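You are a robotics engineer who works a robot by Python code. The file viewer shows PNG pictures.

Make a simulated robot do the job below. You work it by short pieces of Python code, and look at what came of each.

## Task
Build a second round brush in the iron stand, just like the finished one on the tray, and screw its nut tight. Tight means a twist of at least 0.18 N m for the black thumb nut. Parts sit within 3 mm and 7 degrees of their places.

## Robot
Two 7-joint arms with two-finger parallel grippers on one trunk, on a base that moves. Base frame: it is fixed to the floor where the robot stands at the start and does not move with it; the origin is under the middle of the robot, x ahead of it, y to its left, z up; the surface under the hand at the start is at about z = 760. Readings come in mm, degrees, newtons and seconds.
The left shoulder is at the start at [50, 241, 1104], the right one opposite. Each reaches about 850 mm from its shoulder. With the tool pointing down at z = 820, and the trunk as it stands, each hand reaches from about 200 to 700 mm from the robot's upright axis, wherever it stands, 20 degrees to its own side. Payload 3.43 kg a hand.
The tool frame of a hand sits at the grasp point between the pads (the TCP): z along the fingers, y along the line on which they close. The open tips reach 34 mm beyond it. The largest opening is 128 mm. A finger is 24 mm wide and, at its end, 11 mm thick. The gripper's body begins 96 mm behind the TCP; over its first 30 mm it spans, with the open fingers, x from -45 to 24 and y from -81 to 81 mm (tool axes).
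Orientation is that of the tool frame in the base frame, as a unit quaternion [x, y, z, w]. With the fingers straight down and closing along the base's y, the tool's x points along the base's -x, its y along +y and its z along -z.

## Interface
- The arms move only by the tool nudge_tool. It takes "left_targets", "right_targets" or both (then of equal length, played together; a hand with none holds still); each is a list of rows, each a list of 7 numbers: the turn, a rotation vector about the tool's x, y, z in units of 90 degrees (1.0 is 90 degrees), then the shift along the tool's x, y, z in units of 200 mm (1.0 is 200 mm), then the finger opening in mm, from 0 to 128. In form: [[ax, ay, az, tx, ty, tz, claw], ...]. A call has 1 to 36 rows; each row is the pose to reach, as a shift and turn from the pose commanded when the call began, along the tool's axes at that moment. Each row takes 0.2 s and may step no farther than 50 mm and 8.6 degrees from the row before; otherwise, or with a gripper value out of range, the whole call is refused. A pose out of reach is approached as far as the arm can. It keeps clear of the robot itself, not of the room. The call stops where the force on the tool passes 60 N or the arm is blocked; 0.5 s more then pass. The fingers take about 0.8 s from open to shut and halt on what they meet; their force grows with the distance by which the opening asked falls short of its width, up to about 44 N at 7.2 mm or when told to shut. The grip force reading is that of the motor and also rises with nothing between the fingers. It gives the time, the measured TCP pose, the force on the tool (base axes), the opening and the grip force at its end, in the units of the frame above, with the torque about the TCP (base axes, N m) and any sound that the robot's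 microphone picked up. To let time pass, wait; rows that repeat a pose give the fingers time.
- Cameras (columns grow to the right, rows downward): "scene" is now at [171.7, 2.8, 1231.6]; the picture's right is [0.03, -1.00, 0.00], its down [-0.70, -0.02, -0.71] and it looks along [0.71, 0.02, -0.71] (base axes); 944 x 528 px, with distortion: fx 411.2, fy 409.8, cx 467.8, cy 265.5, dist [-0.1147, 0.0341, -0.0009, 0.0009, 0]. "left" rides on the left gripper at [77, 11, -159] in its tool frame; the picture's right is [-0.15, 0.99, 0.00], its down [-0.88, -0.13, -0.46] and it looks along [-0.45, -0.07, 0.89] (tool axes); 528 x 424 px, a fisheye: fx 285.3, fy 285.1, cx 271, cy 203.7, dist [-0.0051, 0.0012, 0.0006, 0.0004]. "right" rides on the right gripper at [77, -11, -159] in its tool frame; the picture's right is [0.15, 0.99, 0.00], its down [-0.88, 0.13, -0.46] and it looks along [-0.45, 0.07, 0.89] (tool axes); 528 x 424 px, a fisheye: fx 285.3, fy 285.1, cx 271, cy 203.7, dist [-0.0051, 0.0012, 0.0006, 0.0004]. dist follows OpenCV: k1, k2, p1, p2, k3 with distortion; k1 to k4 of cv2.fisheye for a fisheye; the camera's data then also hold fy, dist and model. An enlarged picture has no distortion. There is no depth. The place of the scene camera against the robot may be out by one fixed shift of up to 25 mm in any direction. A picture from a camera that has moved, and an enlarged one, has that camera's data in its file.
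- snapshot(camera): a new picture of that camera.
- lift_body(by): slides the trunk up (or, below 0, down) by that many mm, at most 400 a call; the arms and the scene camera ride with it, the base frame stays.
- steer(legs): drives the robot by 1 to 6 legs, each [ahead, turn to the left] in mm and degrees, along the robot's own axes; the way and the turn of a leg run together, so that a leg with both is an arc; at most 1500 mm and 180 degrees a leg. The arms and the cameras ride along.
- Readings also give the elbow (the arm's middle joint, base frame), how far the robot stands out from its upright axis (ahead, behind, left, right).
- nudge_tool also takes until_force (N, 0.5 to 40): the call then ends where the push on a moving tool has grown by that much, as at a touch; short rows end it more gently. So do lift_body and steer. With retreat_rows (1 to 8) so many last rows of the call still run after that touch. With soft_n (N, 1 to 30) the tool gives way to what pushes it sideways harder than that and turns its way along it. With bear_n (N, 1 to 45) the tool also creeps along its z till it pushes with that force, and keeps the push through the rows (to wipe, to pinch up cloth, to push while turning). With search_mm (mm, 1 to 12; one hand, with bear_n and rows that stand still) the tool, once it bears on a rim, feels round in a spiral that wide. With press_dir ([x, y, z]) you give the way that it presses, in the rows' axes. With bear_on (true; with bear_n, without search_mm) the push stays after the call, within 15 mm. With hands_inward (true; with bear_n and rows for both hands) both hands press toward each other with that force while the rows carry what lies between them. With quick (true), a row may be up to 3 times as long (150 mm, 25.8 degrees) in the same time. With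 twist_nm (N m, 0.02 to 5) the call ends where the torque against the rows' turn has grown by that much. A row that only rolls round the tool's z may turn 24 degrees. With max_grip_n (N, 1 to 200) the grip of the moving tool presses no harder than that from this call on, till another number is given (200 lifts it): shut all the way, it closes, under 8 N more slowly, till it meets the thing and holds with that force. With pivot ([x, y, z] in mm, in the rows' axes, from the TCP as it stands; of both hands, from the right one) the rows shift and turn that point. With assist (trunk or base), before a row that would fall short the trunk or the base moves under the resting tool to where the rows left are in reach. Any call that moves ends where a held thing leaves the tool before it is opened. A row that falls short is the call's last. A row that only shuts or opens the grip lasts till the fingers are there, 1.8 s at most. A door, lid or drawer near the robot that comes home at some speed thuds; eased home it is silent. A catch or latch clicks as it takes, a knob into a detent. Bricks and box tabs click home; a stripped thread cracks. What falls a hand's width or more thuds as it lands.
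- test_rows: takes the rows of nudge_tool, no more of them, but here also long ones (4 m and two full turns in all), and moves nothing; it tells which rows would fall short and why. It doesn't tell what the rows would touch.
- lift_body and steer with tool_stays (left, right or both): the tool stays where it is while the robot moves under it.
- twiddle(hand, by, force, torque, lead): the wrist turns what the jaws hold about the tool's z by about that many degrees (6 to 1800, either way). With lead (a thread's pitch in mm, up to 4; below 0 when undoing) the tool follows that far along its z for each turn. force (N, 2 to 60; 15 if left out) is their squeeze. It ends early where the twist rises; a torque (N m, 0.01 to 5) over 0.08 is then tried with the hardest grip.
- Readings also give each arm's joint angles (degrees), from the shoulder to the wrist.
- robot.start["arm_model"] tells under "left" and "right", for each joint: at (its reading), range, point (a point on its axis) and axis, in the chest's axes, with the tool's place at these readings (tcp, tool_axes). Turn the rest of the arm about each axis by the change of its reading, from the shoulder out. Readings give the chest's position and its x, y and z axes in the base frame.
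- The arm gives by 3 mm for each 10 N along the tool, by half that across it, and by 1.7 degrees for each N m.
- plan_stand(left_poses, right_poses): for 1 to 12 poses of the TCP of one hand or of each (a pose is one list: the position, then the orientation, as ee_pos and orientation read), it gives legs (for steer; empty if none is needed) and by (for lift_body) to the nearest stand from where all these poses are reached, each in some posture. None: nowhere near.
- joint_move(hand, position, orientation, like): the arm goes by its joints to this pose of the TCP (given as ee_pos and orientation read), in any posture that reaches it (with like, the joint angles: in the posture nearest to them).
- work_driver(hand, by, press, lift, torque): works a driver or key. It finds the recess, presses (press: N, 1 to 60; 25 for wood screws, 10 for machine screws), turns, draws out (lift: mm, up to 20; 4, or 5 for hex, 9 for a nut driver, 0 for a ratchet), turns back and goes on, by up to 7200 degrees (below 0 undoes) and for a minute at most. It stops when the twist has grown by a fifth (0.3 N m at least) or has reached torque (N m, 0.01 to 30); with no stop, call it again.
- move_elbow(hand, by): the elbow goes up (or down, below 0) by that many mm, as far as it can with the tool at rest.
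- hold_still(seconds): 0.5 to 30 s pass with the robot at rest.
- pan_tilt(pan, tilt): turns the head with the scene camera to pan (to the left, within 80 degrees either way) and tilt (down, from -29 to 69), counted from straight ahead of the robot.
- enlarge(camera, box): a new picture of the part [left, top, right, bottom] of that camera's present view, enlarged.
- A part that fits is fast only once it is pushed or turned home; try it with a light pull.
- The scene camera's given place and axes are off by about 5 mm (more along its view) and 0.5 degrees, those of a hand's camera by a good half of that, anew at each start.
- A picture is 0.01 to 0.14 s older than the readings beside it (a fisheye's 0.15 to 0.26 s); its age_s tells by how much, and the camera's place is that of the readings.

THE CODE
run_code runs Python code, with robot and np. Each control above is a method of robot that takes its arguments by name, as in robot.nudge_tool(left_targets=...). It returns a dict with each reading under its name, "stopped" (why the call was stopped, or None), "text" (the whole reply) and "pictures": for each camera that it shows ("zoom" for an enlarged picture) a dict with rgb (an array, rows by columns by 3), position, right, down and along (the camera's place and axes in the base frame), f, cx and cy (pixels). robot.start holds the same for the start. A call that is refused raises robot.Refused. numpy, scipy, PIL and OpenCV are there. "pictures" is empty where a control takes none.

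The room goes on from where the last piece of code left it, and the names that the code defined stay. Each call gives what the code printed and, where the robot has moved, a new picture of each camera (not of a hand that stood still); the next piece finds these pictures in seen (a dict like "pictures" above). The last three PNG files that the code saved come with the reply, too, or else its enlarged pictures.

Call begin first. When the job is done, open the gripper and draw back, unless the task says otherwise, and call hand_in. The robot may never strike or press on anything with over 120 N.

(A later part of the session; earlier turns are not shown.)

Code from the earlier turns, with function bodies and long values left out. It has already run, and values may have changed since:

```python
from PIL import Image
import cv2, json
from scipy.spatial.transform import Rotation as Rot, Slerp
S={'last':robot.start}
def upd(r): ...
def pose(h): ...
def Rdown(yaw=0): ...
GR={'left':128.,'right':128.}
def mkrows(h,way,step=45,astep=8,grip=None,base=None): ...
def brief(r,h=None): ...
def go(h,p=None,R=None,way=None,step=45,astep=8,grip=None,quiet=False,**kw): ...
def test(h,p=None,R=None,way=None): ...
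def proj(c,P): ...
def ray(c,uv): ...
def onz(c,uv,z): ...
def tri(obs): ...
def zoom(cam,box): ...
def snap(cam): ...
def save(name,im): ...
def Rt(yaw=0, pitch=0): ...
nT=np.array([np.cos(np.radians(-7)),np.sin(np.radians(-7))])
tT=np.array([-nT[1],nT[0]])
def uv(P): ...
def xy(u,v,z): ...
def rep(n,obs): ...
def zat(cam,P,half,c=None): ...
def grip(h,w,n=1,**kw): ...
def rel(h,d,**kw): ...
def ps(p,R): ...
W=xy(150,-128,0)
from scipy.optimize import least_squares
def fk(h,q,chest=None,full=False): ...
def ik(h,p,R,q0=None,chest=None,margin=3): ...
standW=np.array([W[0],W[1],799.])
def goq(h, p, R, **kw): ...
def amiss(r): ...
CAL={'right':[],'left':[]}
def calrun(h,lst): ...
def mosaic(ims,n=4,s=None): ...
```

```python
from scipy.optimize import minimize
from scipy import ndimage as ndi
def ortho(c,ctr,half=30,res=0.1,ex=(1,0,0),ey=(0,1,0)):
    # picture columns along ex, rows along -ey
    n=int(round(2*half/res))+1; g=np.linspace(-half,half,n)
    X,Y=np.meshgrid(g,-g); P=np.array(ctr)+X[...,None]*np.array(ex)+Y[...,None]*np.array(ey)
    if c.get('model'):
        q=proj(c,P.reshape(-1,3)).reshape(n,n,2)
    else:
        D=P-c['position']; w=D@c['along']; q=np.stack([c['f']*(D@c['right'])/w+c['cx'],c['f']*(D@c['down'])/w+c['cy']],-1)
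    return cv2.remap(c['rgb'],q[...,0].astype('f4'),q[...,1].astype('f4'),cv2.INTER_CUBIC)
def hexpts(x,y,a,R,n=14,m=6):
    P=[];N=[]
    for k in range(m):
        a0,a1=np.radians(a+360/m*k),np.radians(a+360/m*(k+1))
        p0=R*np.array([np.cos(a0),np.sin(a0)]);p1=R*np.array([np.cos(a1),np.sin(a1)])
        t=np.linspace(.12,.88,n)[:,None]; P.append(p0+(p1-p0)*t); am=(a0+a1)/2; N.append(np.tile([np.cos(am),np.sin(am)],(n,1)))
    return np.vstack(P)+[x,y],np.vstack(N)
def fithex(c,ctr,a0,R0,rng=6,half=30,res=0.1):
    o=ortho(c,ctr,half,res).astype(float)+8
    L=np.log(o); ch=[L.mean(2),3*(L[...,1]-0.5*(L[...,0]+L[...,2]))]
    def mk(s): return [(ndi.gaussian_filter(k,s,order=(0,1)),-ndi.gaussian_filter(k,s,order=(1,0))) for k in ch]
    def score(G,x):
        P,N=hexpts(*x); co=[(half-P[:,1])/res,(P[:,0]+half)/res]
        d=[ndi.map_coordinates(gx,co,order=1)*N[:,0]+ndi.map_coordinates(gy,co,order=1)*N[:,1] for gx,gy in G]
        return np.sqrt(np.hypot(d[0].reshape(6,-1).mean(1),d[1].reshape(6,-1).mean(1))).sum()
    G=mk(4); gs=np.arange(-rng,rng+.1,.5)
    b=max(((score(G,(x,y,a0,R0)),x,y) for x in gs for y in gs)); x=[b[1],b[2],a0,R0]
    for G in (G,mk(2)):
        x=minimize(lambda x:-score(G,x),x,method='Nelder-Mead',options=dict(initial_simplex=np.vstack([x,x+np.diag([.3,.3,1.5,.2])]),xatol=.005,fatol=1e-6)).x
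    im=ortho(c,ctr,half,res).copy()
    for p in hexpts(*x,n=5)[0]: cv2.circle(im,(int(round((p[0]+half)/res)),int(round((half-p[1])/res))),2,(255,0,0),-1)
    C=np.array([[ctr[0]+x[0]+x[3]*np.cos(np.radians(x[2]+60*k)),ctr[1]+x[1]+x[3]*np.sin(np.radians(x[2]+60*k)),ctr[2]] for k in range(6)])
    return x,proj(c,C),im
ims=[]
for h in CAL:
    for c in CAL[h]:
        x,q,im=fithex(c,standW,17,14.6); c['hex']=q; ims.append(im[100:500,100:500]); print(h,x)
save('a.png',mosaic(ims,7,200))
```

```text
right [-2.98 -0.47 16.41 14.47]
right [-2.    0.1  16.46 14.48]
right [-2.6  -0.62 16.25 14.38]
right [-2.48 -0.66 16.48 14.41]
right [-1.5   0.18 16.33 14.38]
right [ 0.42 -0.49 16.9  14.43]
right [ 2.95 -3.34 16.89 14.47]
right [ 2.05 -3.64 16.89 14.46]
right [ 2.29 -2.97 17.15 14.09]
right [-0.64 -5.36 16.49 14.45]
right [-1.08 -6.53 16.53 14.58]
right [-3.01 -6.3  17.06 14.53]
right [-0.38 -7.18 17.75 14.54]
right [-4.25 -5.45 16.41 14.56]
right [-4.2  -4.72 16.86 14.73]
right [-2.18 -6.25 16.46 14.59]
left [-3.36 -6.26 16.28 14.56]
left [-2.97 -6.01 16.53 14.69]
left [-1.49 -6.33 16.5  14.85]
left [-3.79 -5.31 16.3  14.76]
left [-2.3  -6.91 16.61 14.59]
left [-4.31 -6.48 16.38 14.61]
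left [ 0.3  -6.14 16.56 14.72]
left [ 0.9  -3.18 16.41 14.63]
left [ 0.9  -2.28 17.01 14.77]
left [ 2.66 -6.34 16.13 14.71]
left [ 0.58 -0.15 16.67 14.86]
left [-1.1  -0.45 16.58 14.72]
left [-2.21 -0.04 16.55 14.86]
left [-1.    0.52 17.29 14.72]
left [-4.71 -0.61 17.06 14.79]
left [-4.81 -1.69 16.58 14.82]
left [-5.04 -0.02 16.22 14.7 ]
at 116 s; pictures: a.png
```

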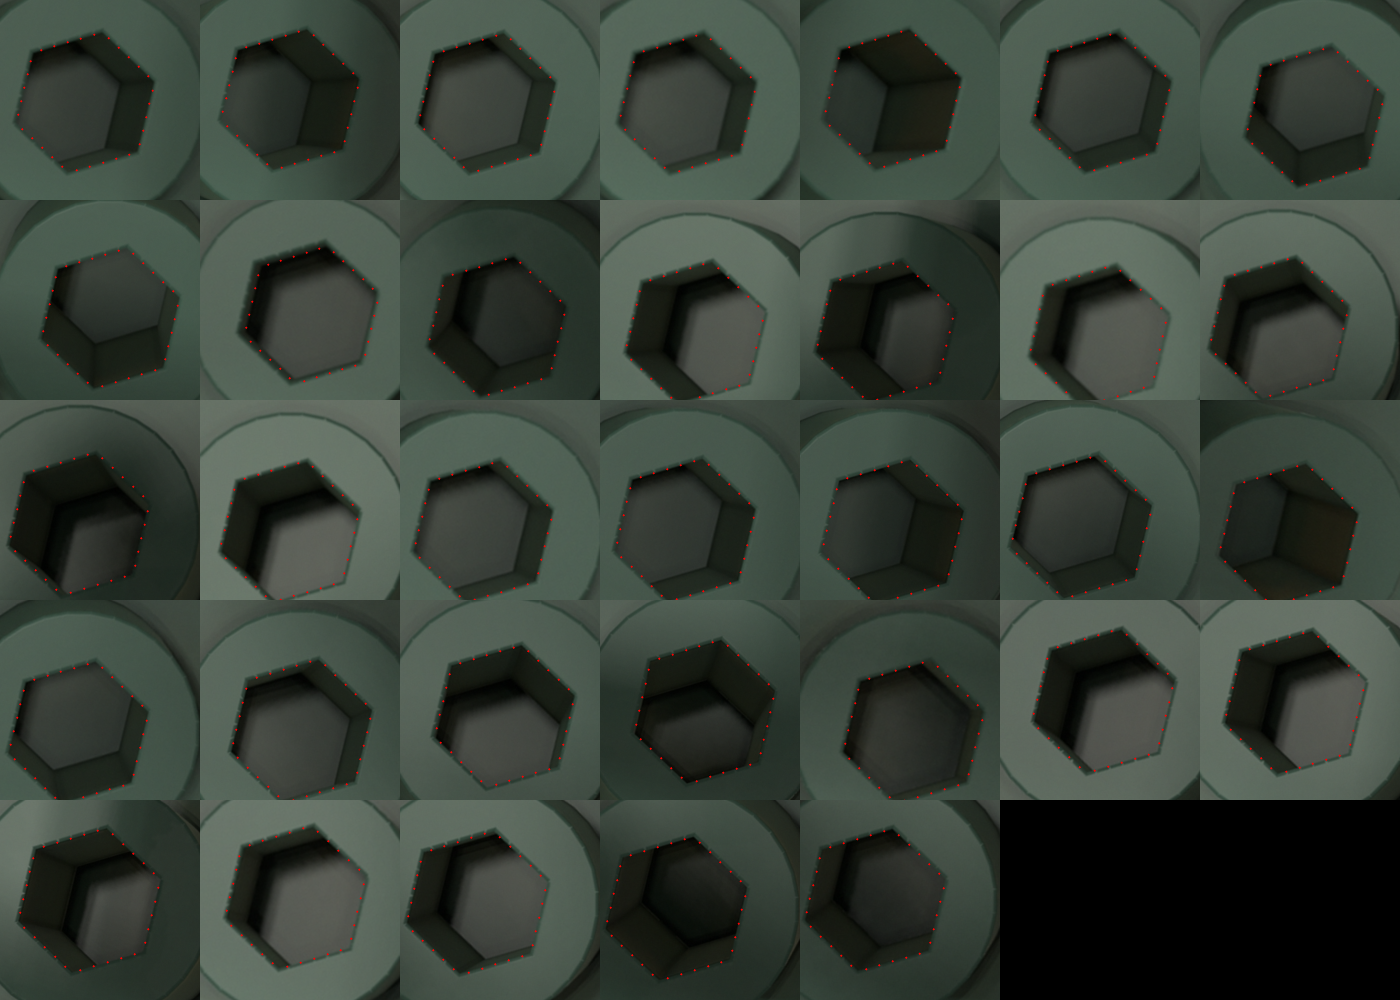

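```python
DEL={'left':np.zeros(6),'right':np.zeros(6),'scene':np.zeros(6)}
def fix(c,d=None,cam=None):
    d=DEL[cam or c['cam']] if d is None else d
    raw=c.get('raw') or {k:np.array(c[k]) for k in ('position','right','down','along')}
    M=np.stack([raw['right'],raw['down'],raw['along']],1)
    M2=Rot.from_matrix(M).as_matrix()@Rot.from_rotvec(np.radians(d[:3])).as_matrix()
    o=dict(c); o['raw']=raw; o['position']=raw['position']+M@d[3:]; o['right'],o['down'],o['along']=M2.T
    return o
def hexres(c,st):
    Q=onz(c,c['hex'],st[2]); m=Q.mean(0); d=Q-m
    a=np.degrees(np.arctan2(d[:,1],d[:,0]))-60*np.arange(6)-st[3]; a=((a+180)%360-180).mean()
    return np.r_[m[:2]-st[:2],a,np.linalg.norm(d,axis=1).mean()-st[4]]
def res(x):
    st=x[12:]; out=[]
    for i,h in enumerate(('left','right')):
        d=x[6*i:6*i+6]
        for c in CAL[h]: out.append(hexres(fix(c,d),st)/[.6,.6,.3,.06])
        out.append(d/[.3,.3,.3,2.5,2.5,2.5])
    return np.concatenate(out)
s=least_squares(res,np.r_[np.zeros(12),standW,16.6,14.6],loss='soft_l1')
print(s.x[:6],s.x[6:12],s.x[12:]); print('sd',np.sqrt(np.diag(np.linalg.inv(s.jac.T@s.jac))))
DEL['left'],DEL['right']=s.x[:6],s.x[6:12]; STW=s.x[12:].copy()
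for h in CAL:
    E=np.array([hexres(fix(c),STW) for c in CAL[h]]); print(h,E.std(0)); print(E.T)
```

```text
[-0.13  0.36 -0.04  1.43 -1.15  2.93] [-0.18 -0.11 -0.08 -2.62  0.28 -1.15] [ 509.52 -194.92  801.47   16.69   14.43]
sd [0.15 0.18 0.2  0.81 0.99 1.63 0.16 0.17 0.2  0.83 0.99 1.62 0.15 0.14 1.56 0.22 0.06]
right [0.84 0.41 0.38 0.13]
[[-0.65 -0.09 -0.39  0.33  0.29  0.05  1.61  0.89  0.71 -1.1   0.61 -1.    0.8  -0.06  0.17  2.11]
 [-0.56  0.18 -0.52 -1.03  0.03  0.28 -0.43 -0.38 -0.83  0.21 -0.07 -0.02 -0.44  0.04  0.4  -0.69]
 [-0.25 -0.19 -0.42 -0.18 -0.32  0.24  0.24  0.25  0.49 -0.15 -0.12  0.42  1.09 -0.25  0.22 -0.19]
 [-0.01 -0.02 -0.12 -0.05 -0.08 -0.05 -0.01 -0.03 -0.38 -0.02  0.11  0.02  0.08  0.08  0.23  0.12]]
left [0.52 0.75 0.3  0.07]
[[-0.2  -0.65 -0.12 -1.1  -0.57  0.66  0.6  -0.4  -0.18  0.91  0.14  0.34 -0.14 -0.68 -0.24 -0.21 -0.57]
 [ 0.68  0.52 -0.01  1.18  0.36 -1.66 -0.15  0.6   0.85 -1.25  1.21 -0.49  0.17  0.16 -0.06  0.09  0.91]
 [-0.24 -0.   -0.05 -0.22  0.11 -0.15  0.05 -0.12  0.46 -0.42  0.15  0.04  0.01  0.78  0.53  0.04 -0.31]
 [-0.06 -0.01  0.03 -0.05 -0.09 -0.07  0.01 -0.07 -0.05  0.06  0.19  0.02  0.04  0.1   0.07  0.01  0.02]]
at 116 s; pictures: none, as the robot has not moved
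```

```python
def snap(cam):
    c=robot.snapshot(camera=cam)['pictures'][cam]; c['cam']=cam; c['hand']={h:pose(h) for h in ('left','right')}; return fix(c)
def zoom(cam,box):
    c=robot.enlarge(camera=cam,box=[int(round(b)) for b in box])['pictures']['zoom']; c['cam']=cam; c['hand']={h:pose(h) for h in ('left','right')}; return fix(c)
def zat(cam,P,half,c=None):
    c=snap(cam) if c is None else c
    q=proj(c,P)[0]; H,W_=c['rgb'].shape[:2]
    hx=half*(W_/H if cam=='scene' else 1)
    return zoom(cam,[max(0,q[0]-hx),max(0,q[1]-half),min(W_,q[0]+hx),min(H,q[1]+half)])
goq('left',xy(130,-60,1060),Rt(110,0)); goq('left',xy(150,50,1060),Rt(-7,0))
test('left',xy(200,20,900),Rt(-7,50))
go('left',xy(200,20,900),Rt(-7,50))
cf=snap('left')
F1=[zat('left',xy(311,-2,z),50,cf) for z in (800,880,965)]
save('a.png',np.hstack([c['rgb'][::-1,::-1] for c in F1]))
```

```text
every row is in reach
left pos [578.0, -51.1, 899.5] x [-0.64  0.07 -0.77] z [ 0.76 -0.09 -0.64] F [0.0, -0.3, -1.0] T [-0.01, -0.02, -0.06] w 128.1 g 0.1
   t 125.1 stopped: None {"left joints allow a turn about the tool's z of": [140.0, -250.0], 'stops so far': 1}
at 125 s; pictures: scene, left, a.png
```

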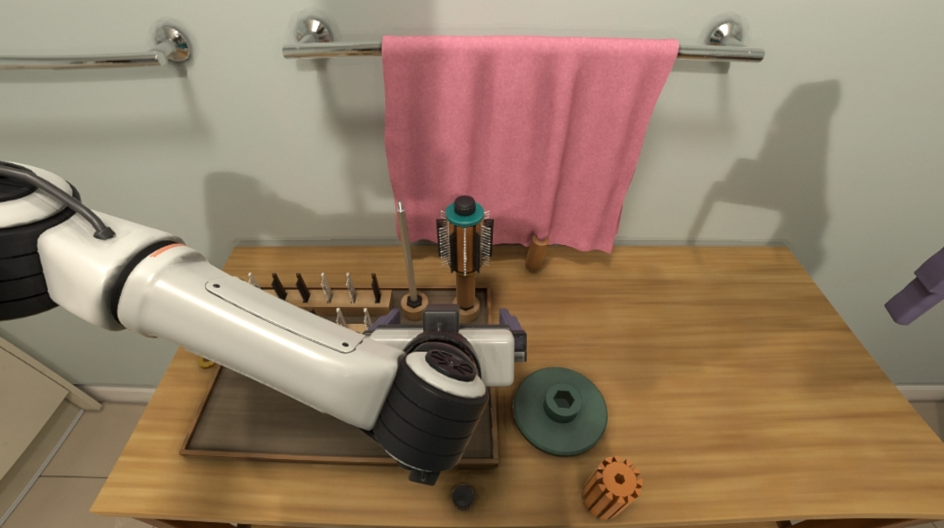

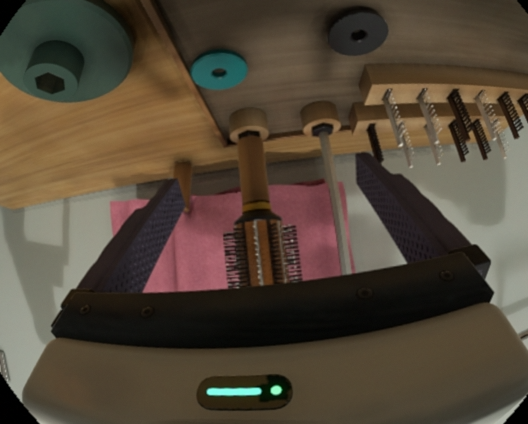

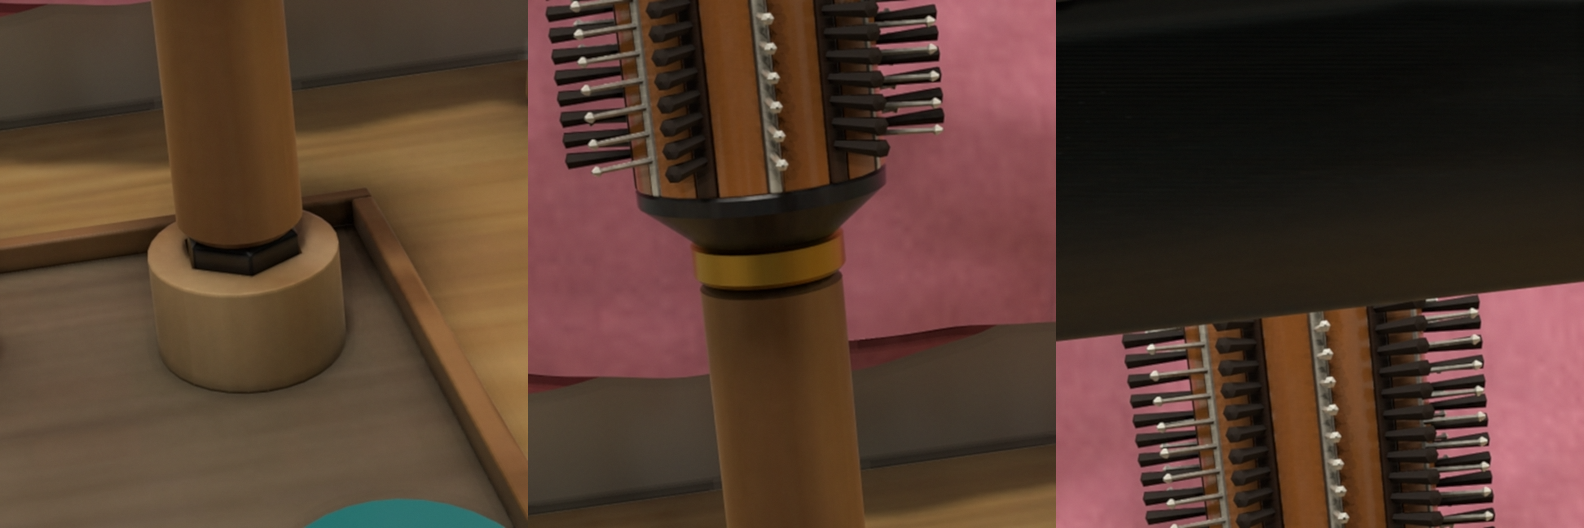

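```python
from PIL import ImageDraw
def grid(im,half,res,ctr2=(0,0),step=10):
    I=Image.fromarray(im.copy()); d=ImageDraw.Draw(I); n=im.shape[0]
    for k in np.arange(np.ceil((ctr2[1]-half)/step)*step,ctr2[1]+half,step):
        y=(half-(k-ctr2[1]))/res; d.line([(0,y),(14,y)],fill=(255,255,0)); d.line([(n-14,y),(n,y)],fill=(255,255,0)); d.text((16,y-5),'%g'%k,fill=(255,255,0))
    for k in np.arange(np.ceil((ctr2[0]-half)/step)*step,ctr2[0]+half,step):
        x=(half+(k-ctr2[0]))/res; d.line([(x,n-12),(x,n)],fill=(255,255,0)); d.line([(x,0),(x,12)],fill=(255,255,0)); d.text((x-6,n-24),'%g'%k,fill=(255,255,0))
    return np.array(I)
def side(c,P,half=50,res=0.2,gain=1.0):
    d=np.array(P)-c['position']; d[2]=0; d/=np.linalg.norm(d); ex=np.array([d[1],-d[0],0])
    im=np.clip(ortho(c,P,half,res,ex,(0,0,1))*float(gain),0,255).astype('u1')
    return grid(im,half,res,(0,P[2]))
def top(c,P,half=30,res=0.1,gain=1.0,step=10):
    # table axes: right = -v, up = +u
    im=np.clip(ortho(c,P,half,res,np.r_[-tT,0],np.r_[nT,0])*float(gain),0,255).astype('u1'); q=uv(np.array(P))
    return grid(im,half,res,(-q[1],q[0]),step)
Fd=zat('left',xy(192,103,778),35,cf); Fc=zat('left',xy(222,-10,772),35,cf); Fr=zat('left',xy(320,82,800),50,cf)
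go('left',xy(200,40,985),Rt(-7,55))
cf2=snap('left')
F2=[zat('left',xy(320,-2,965),60,cf2),zat('left',xy(320,82,975),50,cf2)]
save('a.png',mosaic([side(F1[0],xy(320,-2,800)),side(F1[1],xy(320,-2,880)),side(F2[0],xy(320,-2,965)),side(Fr,xy(320,82,800)),side(F2[1],xy(320,82,975)),side(Fd,xy(192,103,778),gain=1.8)],3))
```

```text
left pos [581.8, -32.1, 984.3] x [-0.57  0.07 -0.82] z [ 0.81 -0.11 -0.58] F [0.2, 0.1, -0.4] T [-0.01, 0.0, 0.0] w 128.1 g 0.0
   t 126.0 stopped: None {"left joints allow a turn about the tool's z of": [140.0, -260.0], 'stops so far': 1}
at 126 s; pictures: scene, left, a.png
```

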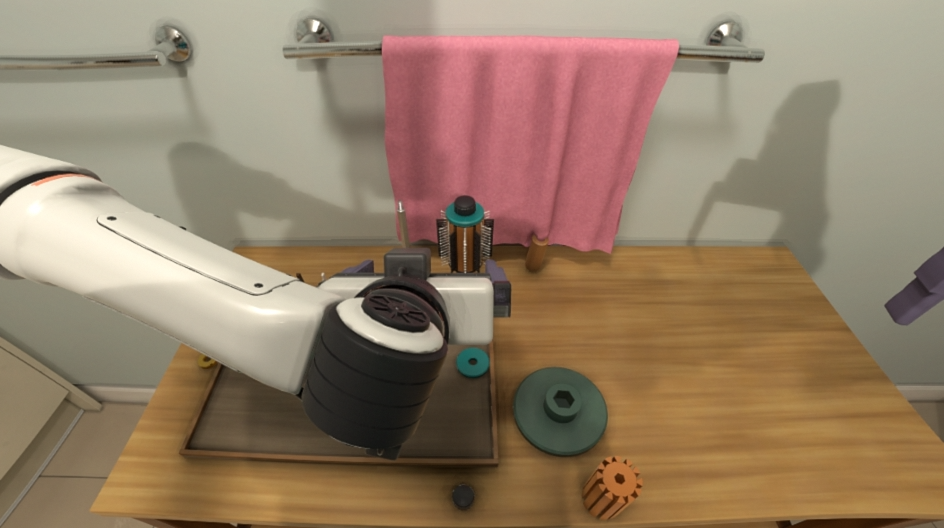

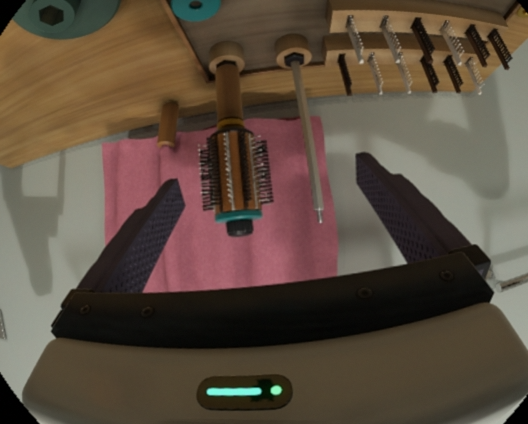

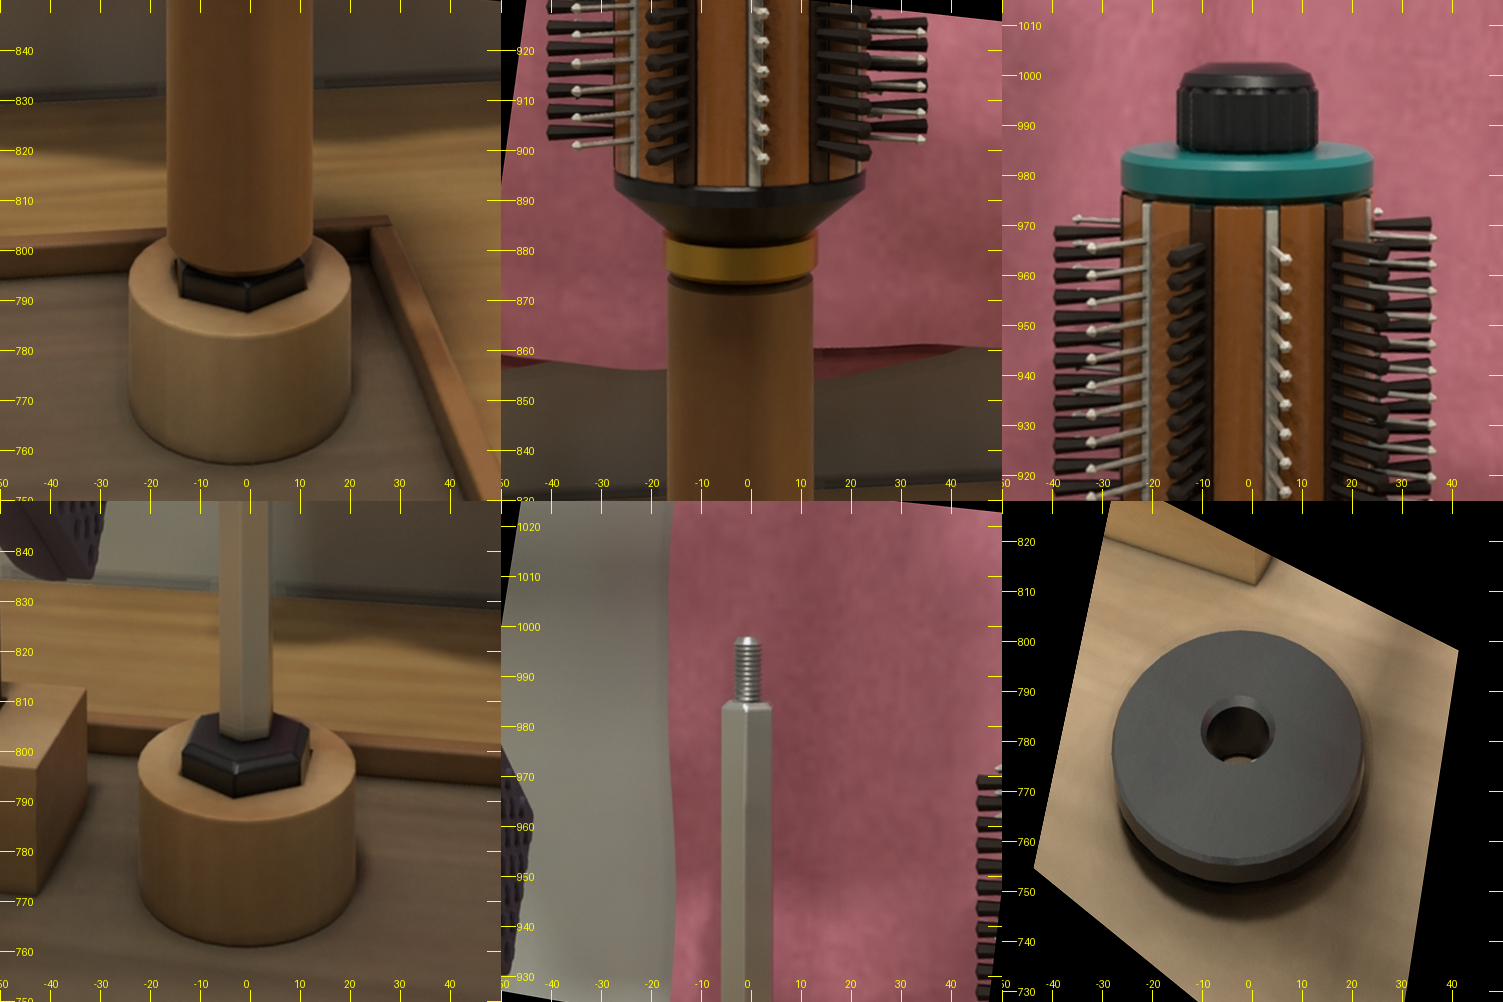

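```python
go('left',xy(220,40,1090),Rt(-7,0)); go('left',xy(300,75,1090),Rt(83,0),grip=100)
ct=snap('left')
T1=[zat('left',xy(320,-2,975),65,ct),zat('left',xy(320,82,800),44,ct),zat('left',xy(320,82,998),44,ct),zat('left',xy(222,-10,772),44,ct),zat('left',xy(192,103,778),44,ct)]
save('a.png',mosaic([top(T1[0],xy(320,-2,972),50,.2,1.4),top(T1[1],xy(320,82,800),25,.1,1.4),top(T1[2],xy(320,82,998),25,.1),top(T1[3],xy(222,-10,775),35,.14),top(T1[4],xy(192,103,781),35,.14,1.5),top(Fc,xy(222,-10,775),35,.14)],3))
```

```text
left pos [600.3, -32.6, 1090.4] x [-0.99  0.12  0.  ] z [-0.    0.01 -1.  ] F [-0.3, -0.2, -0.2] T [-0.02, 0.0, 0.03] w 128.1 g 0.1
   t 127.9 stopped: None {"left joints allow a turn about the tool's z of": [50.0, -290.0], 'stops so far': 1}
left pos [686.1, -8.6, 1090.0] x [-0.12 -0.99 -0.01] z [ 0.01  0.   -1.  ] F [0.3, -0.7, -0.5] T [-0.01, 0.03, 0.0] w 100.2 g 0.0
   t 130.7 stopped: None {"left joints allow a turn about the tool's z of": [120.0, -220.0], 'stops so far': 1}
at 131 s; pictures: scene, left, a.png
```

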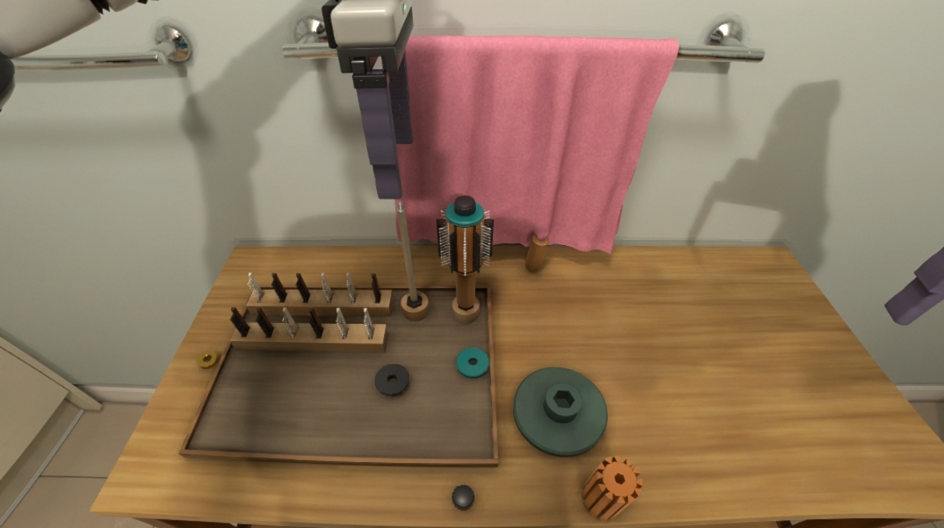

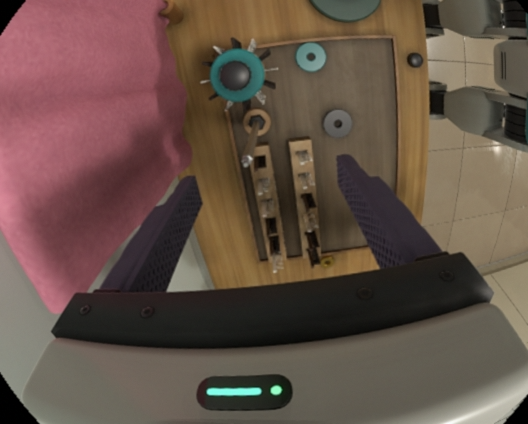

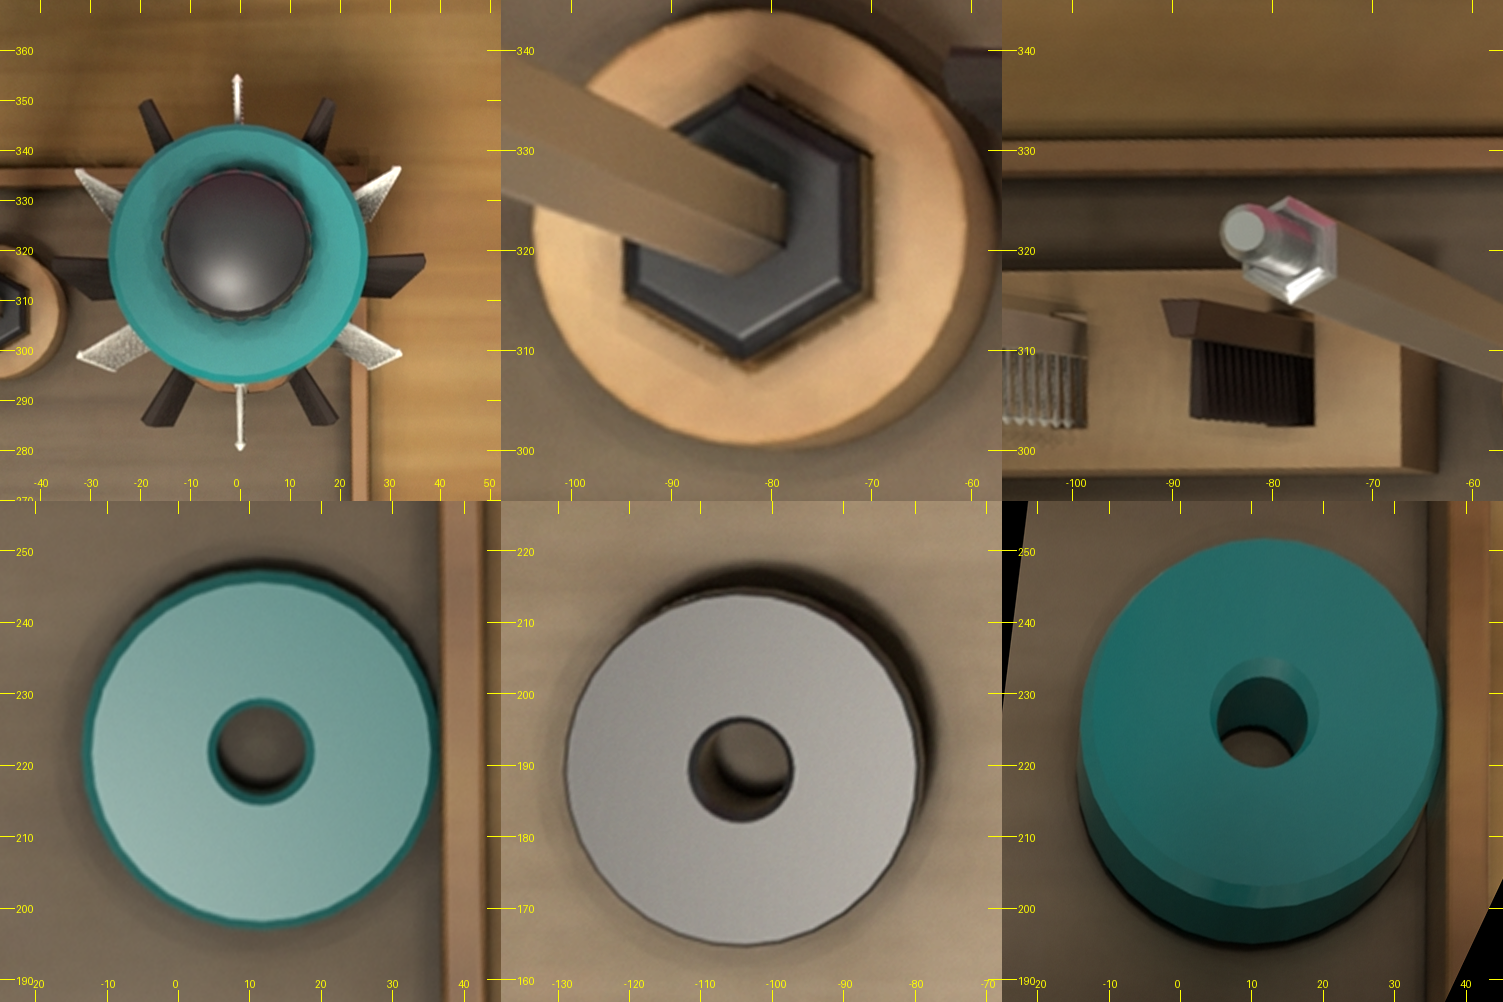

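```python
go('left',xy(322,82.5,1060),Rt(-7,0),grip=30)
go('left',xy(322,82.5,1010),Rt(-7,0),until_force=5)
c=zat('left',xy(322,82,985),50)
P,e=tri([(c,proj(c,xy(322,82,998))[0])]*1+[(T1[2],proj(T1[2],xy(322,82.9,998))[0])])
save('a.png',np.hstack([c['rgb'][:501,:501],top(c,xy(322,82,998),25,.1)]))
print(uv(pose('left')[0]))
```

```text
left pos [707.8, -4.6, 1059.8] x [-0.99  0.12  0.01] z [-0.01 -0.   -1.  ] F [-0.1, -0.1, 0.0] T [0.03, -0.01, 0.01] w 29.4 g 0.1
   t 133.4 stopped: None {"left joints allow a turn about the tool's z of": [30.0, -310.0], 'stops so far': 1}
left pos [707.0, -3.1, 1011.0] x [-0.99  0.12 -0.  ] z [ 0. -0. -1.] F [0.0, 0.0, 0.0] T [0.0, -0.03, -0.01] w 29.4 g 0.0
   t 135.9 stopped: None {"left joints allow a turn about the tool's z of": [30.0, -310.0], 'stops so far': 1}
[ 321.11   83.08 1011.  ]
at 136 s; pictures: scene, left, a.png
```

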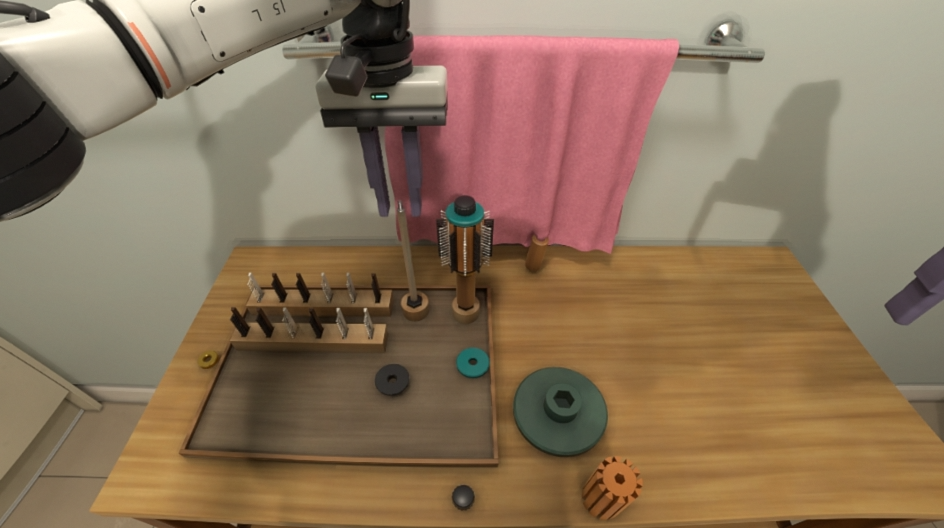

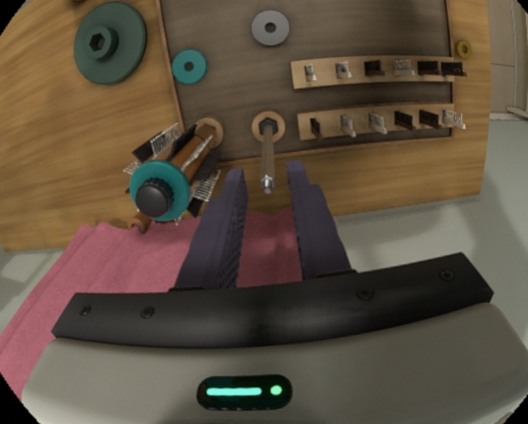

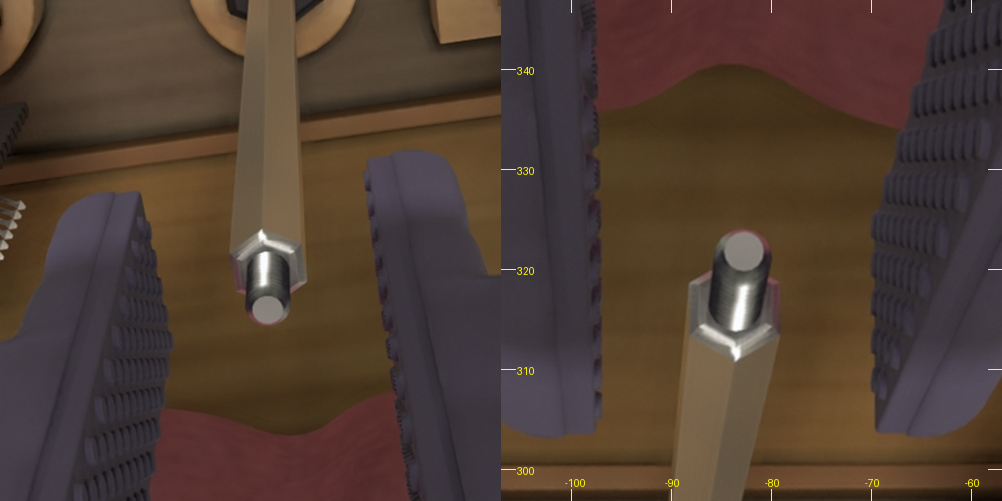

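```python
CMD={}
def hold(t=0.5):
    return upd(robot.hold_still(seconds=t))
def resync(h): CMD[h]=pose(h)
def settle(h,a=0.35,t=0.5):
    r=hold(t); p,R=pose(h); pc,Rc=CMD[h]
    e=p-pc; er=(R*Rc.inv()).as_rotvec()
    CMD[h]=(pc+a*e,Rot.from_rotvec(a*er)*Rc)
    return e,np.degrees(er)
SKIP=('joints allow','stops so far','mean force')
def brief(r,h=None):
    for k in ([h] if h else ['left','right']):
        R=Rot.from_quat(r[k+'_orientation']).as_matrix()
        yaw=np.degrees(np.arctan2(R[1,1],R[0,1]))-90
        print(k,'uvz',uv(np.array(r[k+'_ee_pos'])).round(1),'yaw %.1f'%((yaw+180)%360-180),'z',np.round(R[:,2],3).tolist(),'F',r.get(k+'_mean force',r[k+'_force']),'T',r[k+'_ft_torque'],'w',r[k+'_width'],'g',r[k+'_grip_force'],end=' ')
    ex={k:v for k,v in r.items() if k not in robot.start and not any(s in k for s in SKIP)}
    print('|',r['stopped'] or '',ex if ex else '')
def go(h,p=None,R=None,way=None,step=45,astep=8,grip=None,quiet=False,**kw):
    if way is None: way=[(p,R)]
    if grip is not None: GR[h]=grip
    rows=mkrows(h,way,step,astep,base=CMD[h])
    assert len(rows)<=36,len(rows)
    r=upd(robot.nudge_tool(**{h+'_targets':rows},**kw))
    pp,RR=CMD[h]
    for w in way:
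        if w[0] is not None: pp=np.array(w[0],float)
        if len(w)>1 and w[1] is not None: RR=w[1]
    if r['stopped'] or amiss(r) or 'bear_n' in kw or 'soft_n' in kw: resync(h)
    else: CMD[h]=(pp,RR)
    if not quiet or r['stopped'] or amiss(r): brief(r,h)
    return r
def goq(h,p,R=None,**kw): return go(h,p,R,quiet=True,**kw)
def rel(h,d,**kw): return go(h,CMD[h][0]+np.array(d,float),CMD[h][1],**kw)
def exact(h,p,R=None,n=2,**kw):
    R=CMD[h][1] if R is None else R
    for i in range(n):
        r=goq(h,p,R,**kw)
        if r['stopped'] or amiss(r): return r
        if i<n-1: e=settle(h)
    return r
hold(1); resync('left'); resync('right')
exact('left',xy(322,82.7,975),Rt(-7,0),until_force=5); print(settle('left'))
grip('left',0)
rodgrasp=pose('left')
rel('left',[0,0,40],until_force=8); 
print(settle('left')); brief(S['last'],'left')
```

```text
(array([0.06, 0.99, 1.  ]), array([-0.01, -0.11, -0.11]))
left uvz [322.   83.9 976. ] yaw -7.1 z [0.002, -0.0, -1.0] F [0.12, 0.05, -0.34] T [0.03, -0.02, 0.0] w 8.8 g 44.6 |  
left uvz [ 321.6   83.  1014.9] yaw -7.1 z [0.002, -0.002, -1.0] F [-0.5, 1.3, -0.6] T [0.02, 0.02, 0.0] w 8.8 g 44.2 |  
(array([-0.36, -0.06, -0.75]), array([-0.  , -0.07, -0.07]))
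left uvz [ 321.6   82.9 1014.6] yaw -7.1 z [0.002, -0.0, -1.0] F [-0.29, -0.26, -0.69] T [0.03, 0.02, 0.02] w 8.8 g 43.9 |
at 144 s; pictures: scene, left
```

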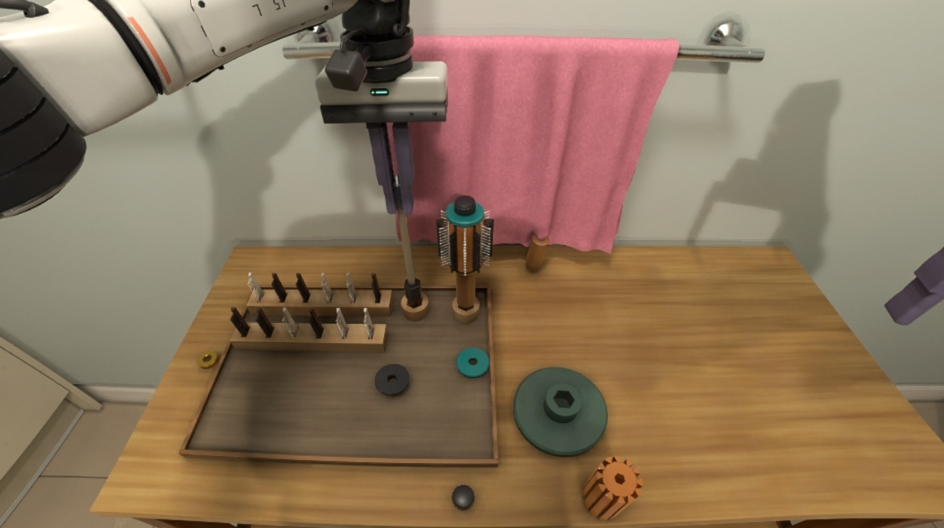

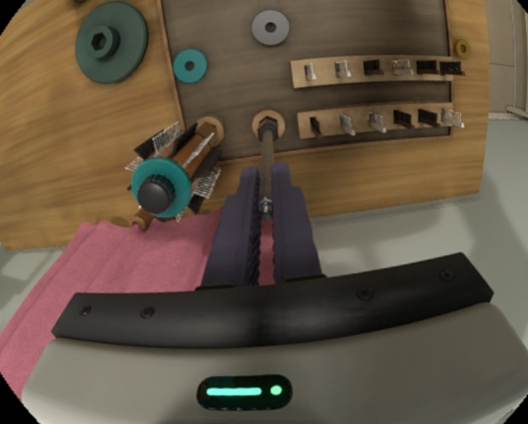

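```python
rel('left',[0,0,35],quiet=True)
go('left',way=[(xy(200,82,1050),None),(np.r_[STW[:2],1050],Rt(16.7,0))],step=25,quiet=True)
exact('left',np.r_[STW[:2],1020],Rt(16.7,0),until_force=4); print(settle('left')); brief(S['last'],'left')
c=zat('left',np.r_[STW[:2],815],44); cs=zat('scene',np.r_[STW[:2],815],44)
cr=zat('right',np.r_[STW[:2],815],30)
save('a.png',np.hstack([top(c,np.r_[STW[:2],801.5],30,.12,1.8),top(c,np.r_[STW[:2],844],30,.12,1.8),side(cr,np.r_[STW[:2],820],50,.2,1.8)])); save('b.png',cs['rgb'])
```

```text
(array([ 2.18, -0.38,  0.3 ]), array([-0.15,  0.21, -0.02]))
left uvz [ 150.7 -131.5 1020.3] yaw 16.7 z [-0.004, -0.003, -1.0] F [0.02, 0.07, -0.95] T [0.02, 0.01, 0.05] w 8.8 g 43.9 |
at 151 s; pictures: scene, left, a.png, b.png
```

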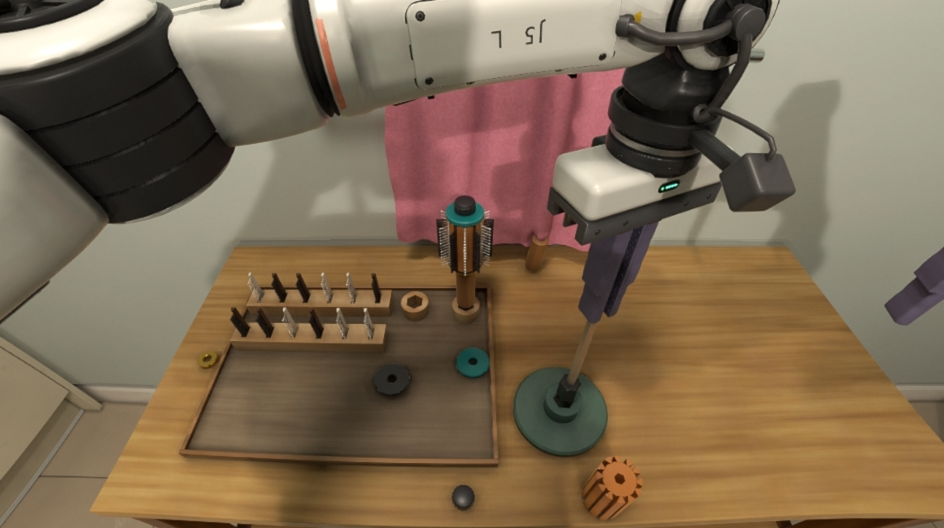

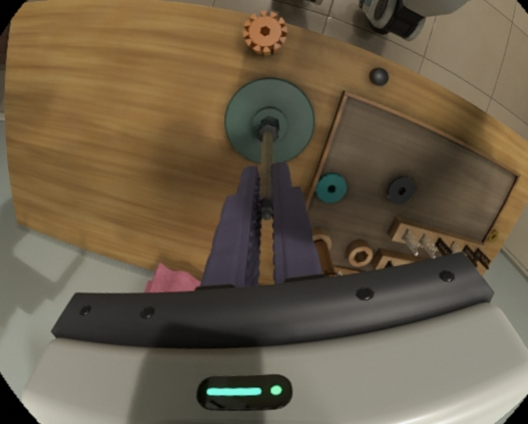

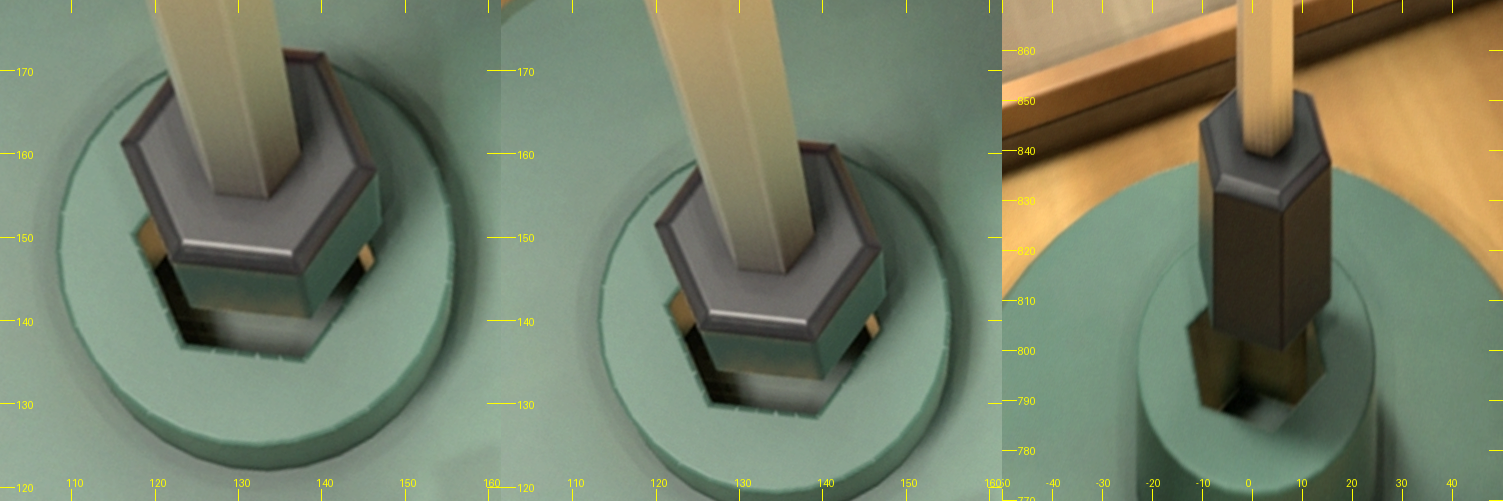

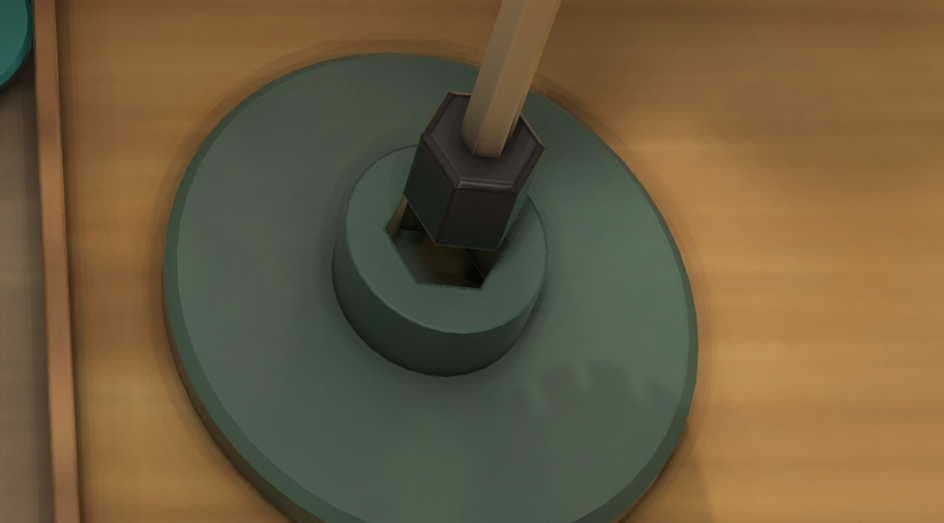

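```python
cc=snap('left'); q=proj(cc,xy(222,-11,775))[0]; BOX=[q[0]-44,q[1]-44,q[0]+44,q[1]+44]
cref=zoom('left',BOX)
def tealc(c):
    im=c['rgb'].astype(float); m=np.clip((im[...,1]-im[...,0]-5)/20,0,1); yy,xx=np.mgrid[:m.shape[0],:m.shape[1]]
    return np.array([(m*xx).sum(),(m*yy).sum()])/m.sum()
P0=onz(cref,tealc(cref),775); p0=CMD['left'][0].copy(); m0=pose('left')[0]
def probe(tag):
    c=zoom('left',BOX); d=P0-onz(cref,tealc(c),775); print(tag,'cmd',CMD['left'][0]-p0,'img',d[:2],'read',pose('left')[0]-m0)
for i in range(2): hold(1); probe('hold')
for d in [(-.5,0),(-.5,0),(-.5,0),(-1,0),(1,0),(.5,0),(0,.5),(0,.5),(0,1),(0,-1),(0,-.5),(3,0),(-3,0)]:
    rel('left',[d[0],d[1],0],quiet=True); hold(.5); probe(d)
hold(2); probe('hold')
```

```text
hold cmd [0. 0. 0.] img [-0.04 -0.07] read [0.1 0.  0.1]
hold cmd [0. 0. 0.] img [0.9  1.09] read [0.  0.  0.1]
(-0.5, 0) cmd [-0.5  0.   0. ] img [0.33 2.42] read [-1.8 -0.3 -0.4]
(-0.5, 0) cmd [-1.  0.  0.] img [-0.69  1.11] read [-2.  -0.4 -0.4]
(-0.5, 0) cmd [-1.5  0.   0. ] img [-0.31  2.56] read [-1.8  0.   0.6]
(-1, 0) cmd [-2.5  0.   0. ] img [-2.1   1.55] read [-4.3 -0.3  0.8]
(1, 0) cmd [-1.5  0.   0. ] img [-1.74  0.83] read [-1.6  0.1  0.1]
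(0.5, 0) cmd [-1.  0.  0.] img [-0.55  2.22] read [-1.6  0.1  0.1]
(0, 0.5) cmd [-1.   0.5  0. ] img [-1.53  1.08] read [-1.6  0.1  0.1]
(0, 0.5) cmd [-1.  1.  0.] img [-1.46  1.95] read [-2.3  1.2 -0.3]
(0, 1) cmd [-1.  2.  0.] img [-1.86  2.26] read [-1.4  2.1 -0.1]
(0, -1) cmd [-1.  1.  0.] img [-0.84  2.43] read [-1.4  1.5  0.7]
(0, -0.5) cmd [-1.   0.5  0. ] img [-0.72  1.84] read [-1.8  1.1  0.6]
(3, 0) cmd [2.  0.5 0. ] img [0.75 0.59] read [0.6 0.  0.2]
(-3, 0) cmd [-1.   0.5  0. ] img [-1.42  1.55] read [-2.4  0.7  0.3]
hold cmd [-1.   0.5  0. ] img [-1.16  1.78] read [-2.4  0.6  0.2]
at 167 s; pictures: scene, 314_zoom.png, 317_zoom.png, 319_zoom.png
```

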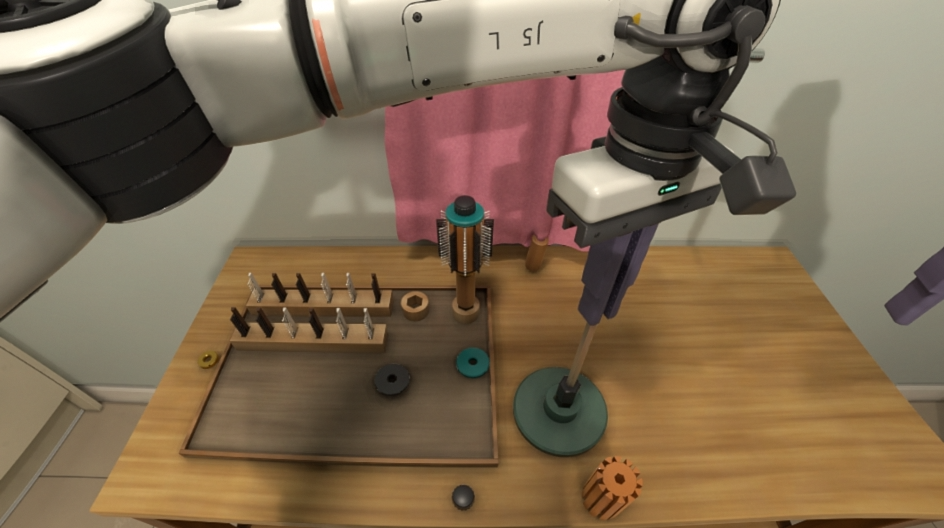

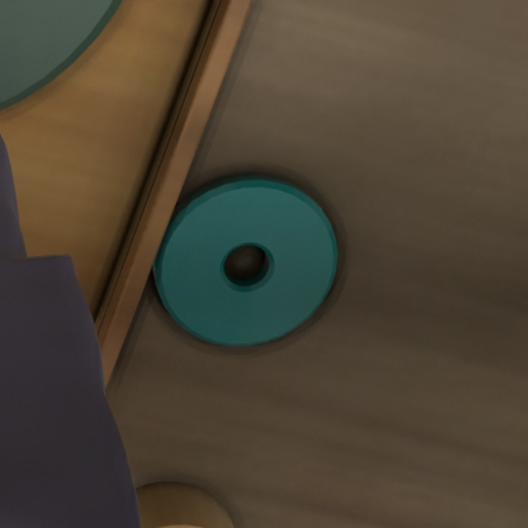

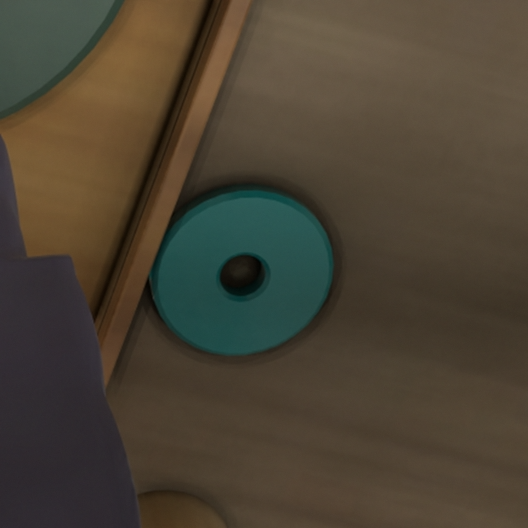

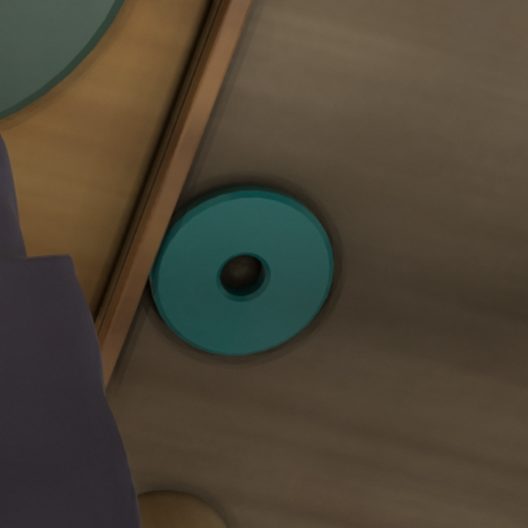

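```python
rel('left',[-0.4,-0.3,-8],step=3,until_force=4)
rel('left',[0,0,-40],step=3,until_force=4)
cs=zat('scene',np.r_[STW[:2],815],44); save('b.png',cs['rgb'])
```

```text
left uvz [ 148.6 -132.3 1013. ] yaw 16.7 z [-0.004, -0.003, -1.0] F [-0.7, -0.5, -0.2] T [0.02, -0.02, -0.03] w 8.8 g 44.5 |  
left uvz [ 148.2 -130.4  983.5] yaw 16.7 z [-0.002, -0.002, -1.0] F [-0.3, 0.0, 0.1] T [0.06, -0.07, 0.0] w 8.8 g 43.5 | stopped in row 13 (left hand): the force on the tool changed by as much as was asked; the commanded pose now lies on the row's line, as far along as the tool got {'stopped in row 13 (left hand)': "the force on the tool changed by as much as was asked; the commanded pose now lies on the row's line, as far along as the tool got"}
at 171 s; pictures: scene, left, b.png
```

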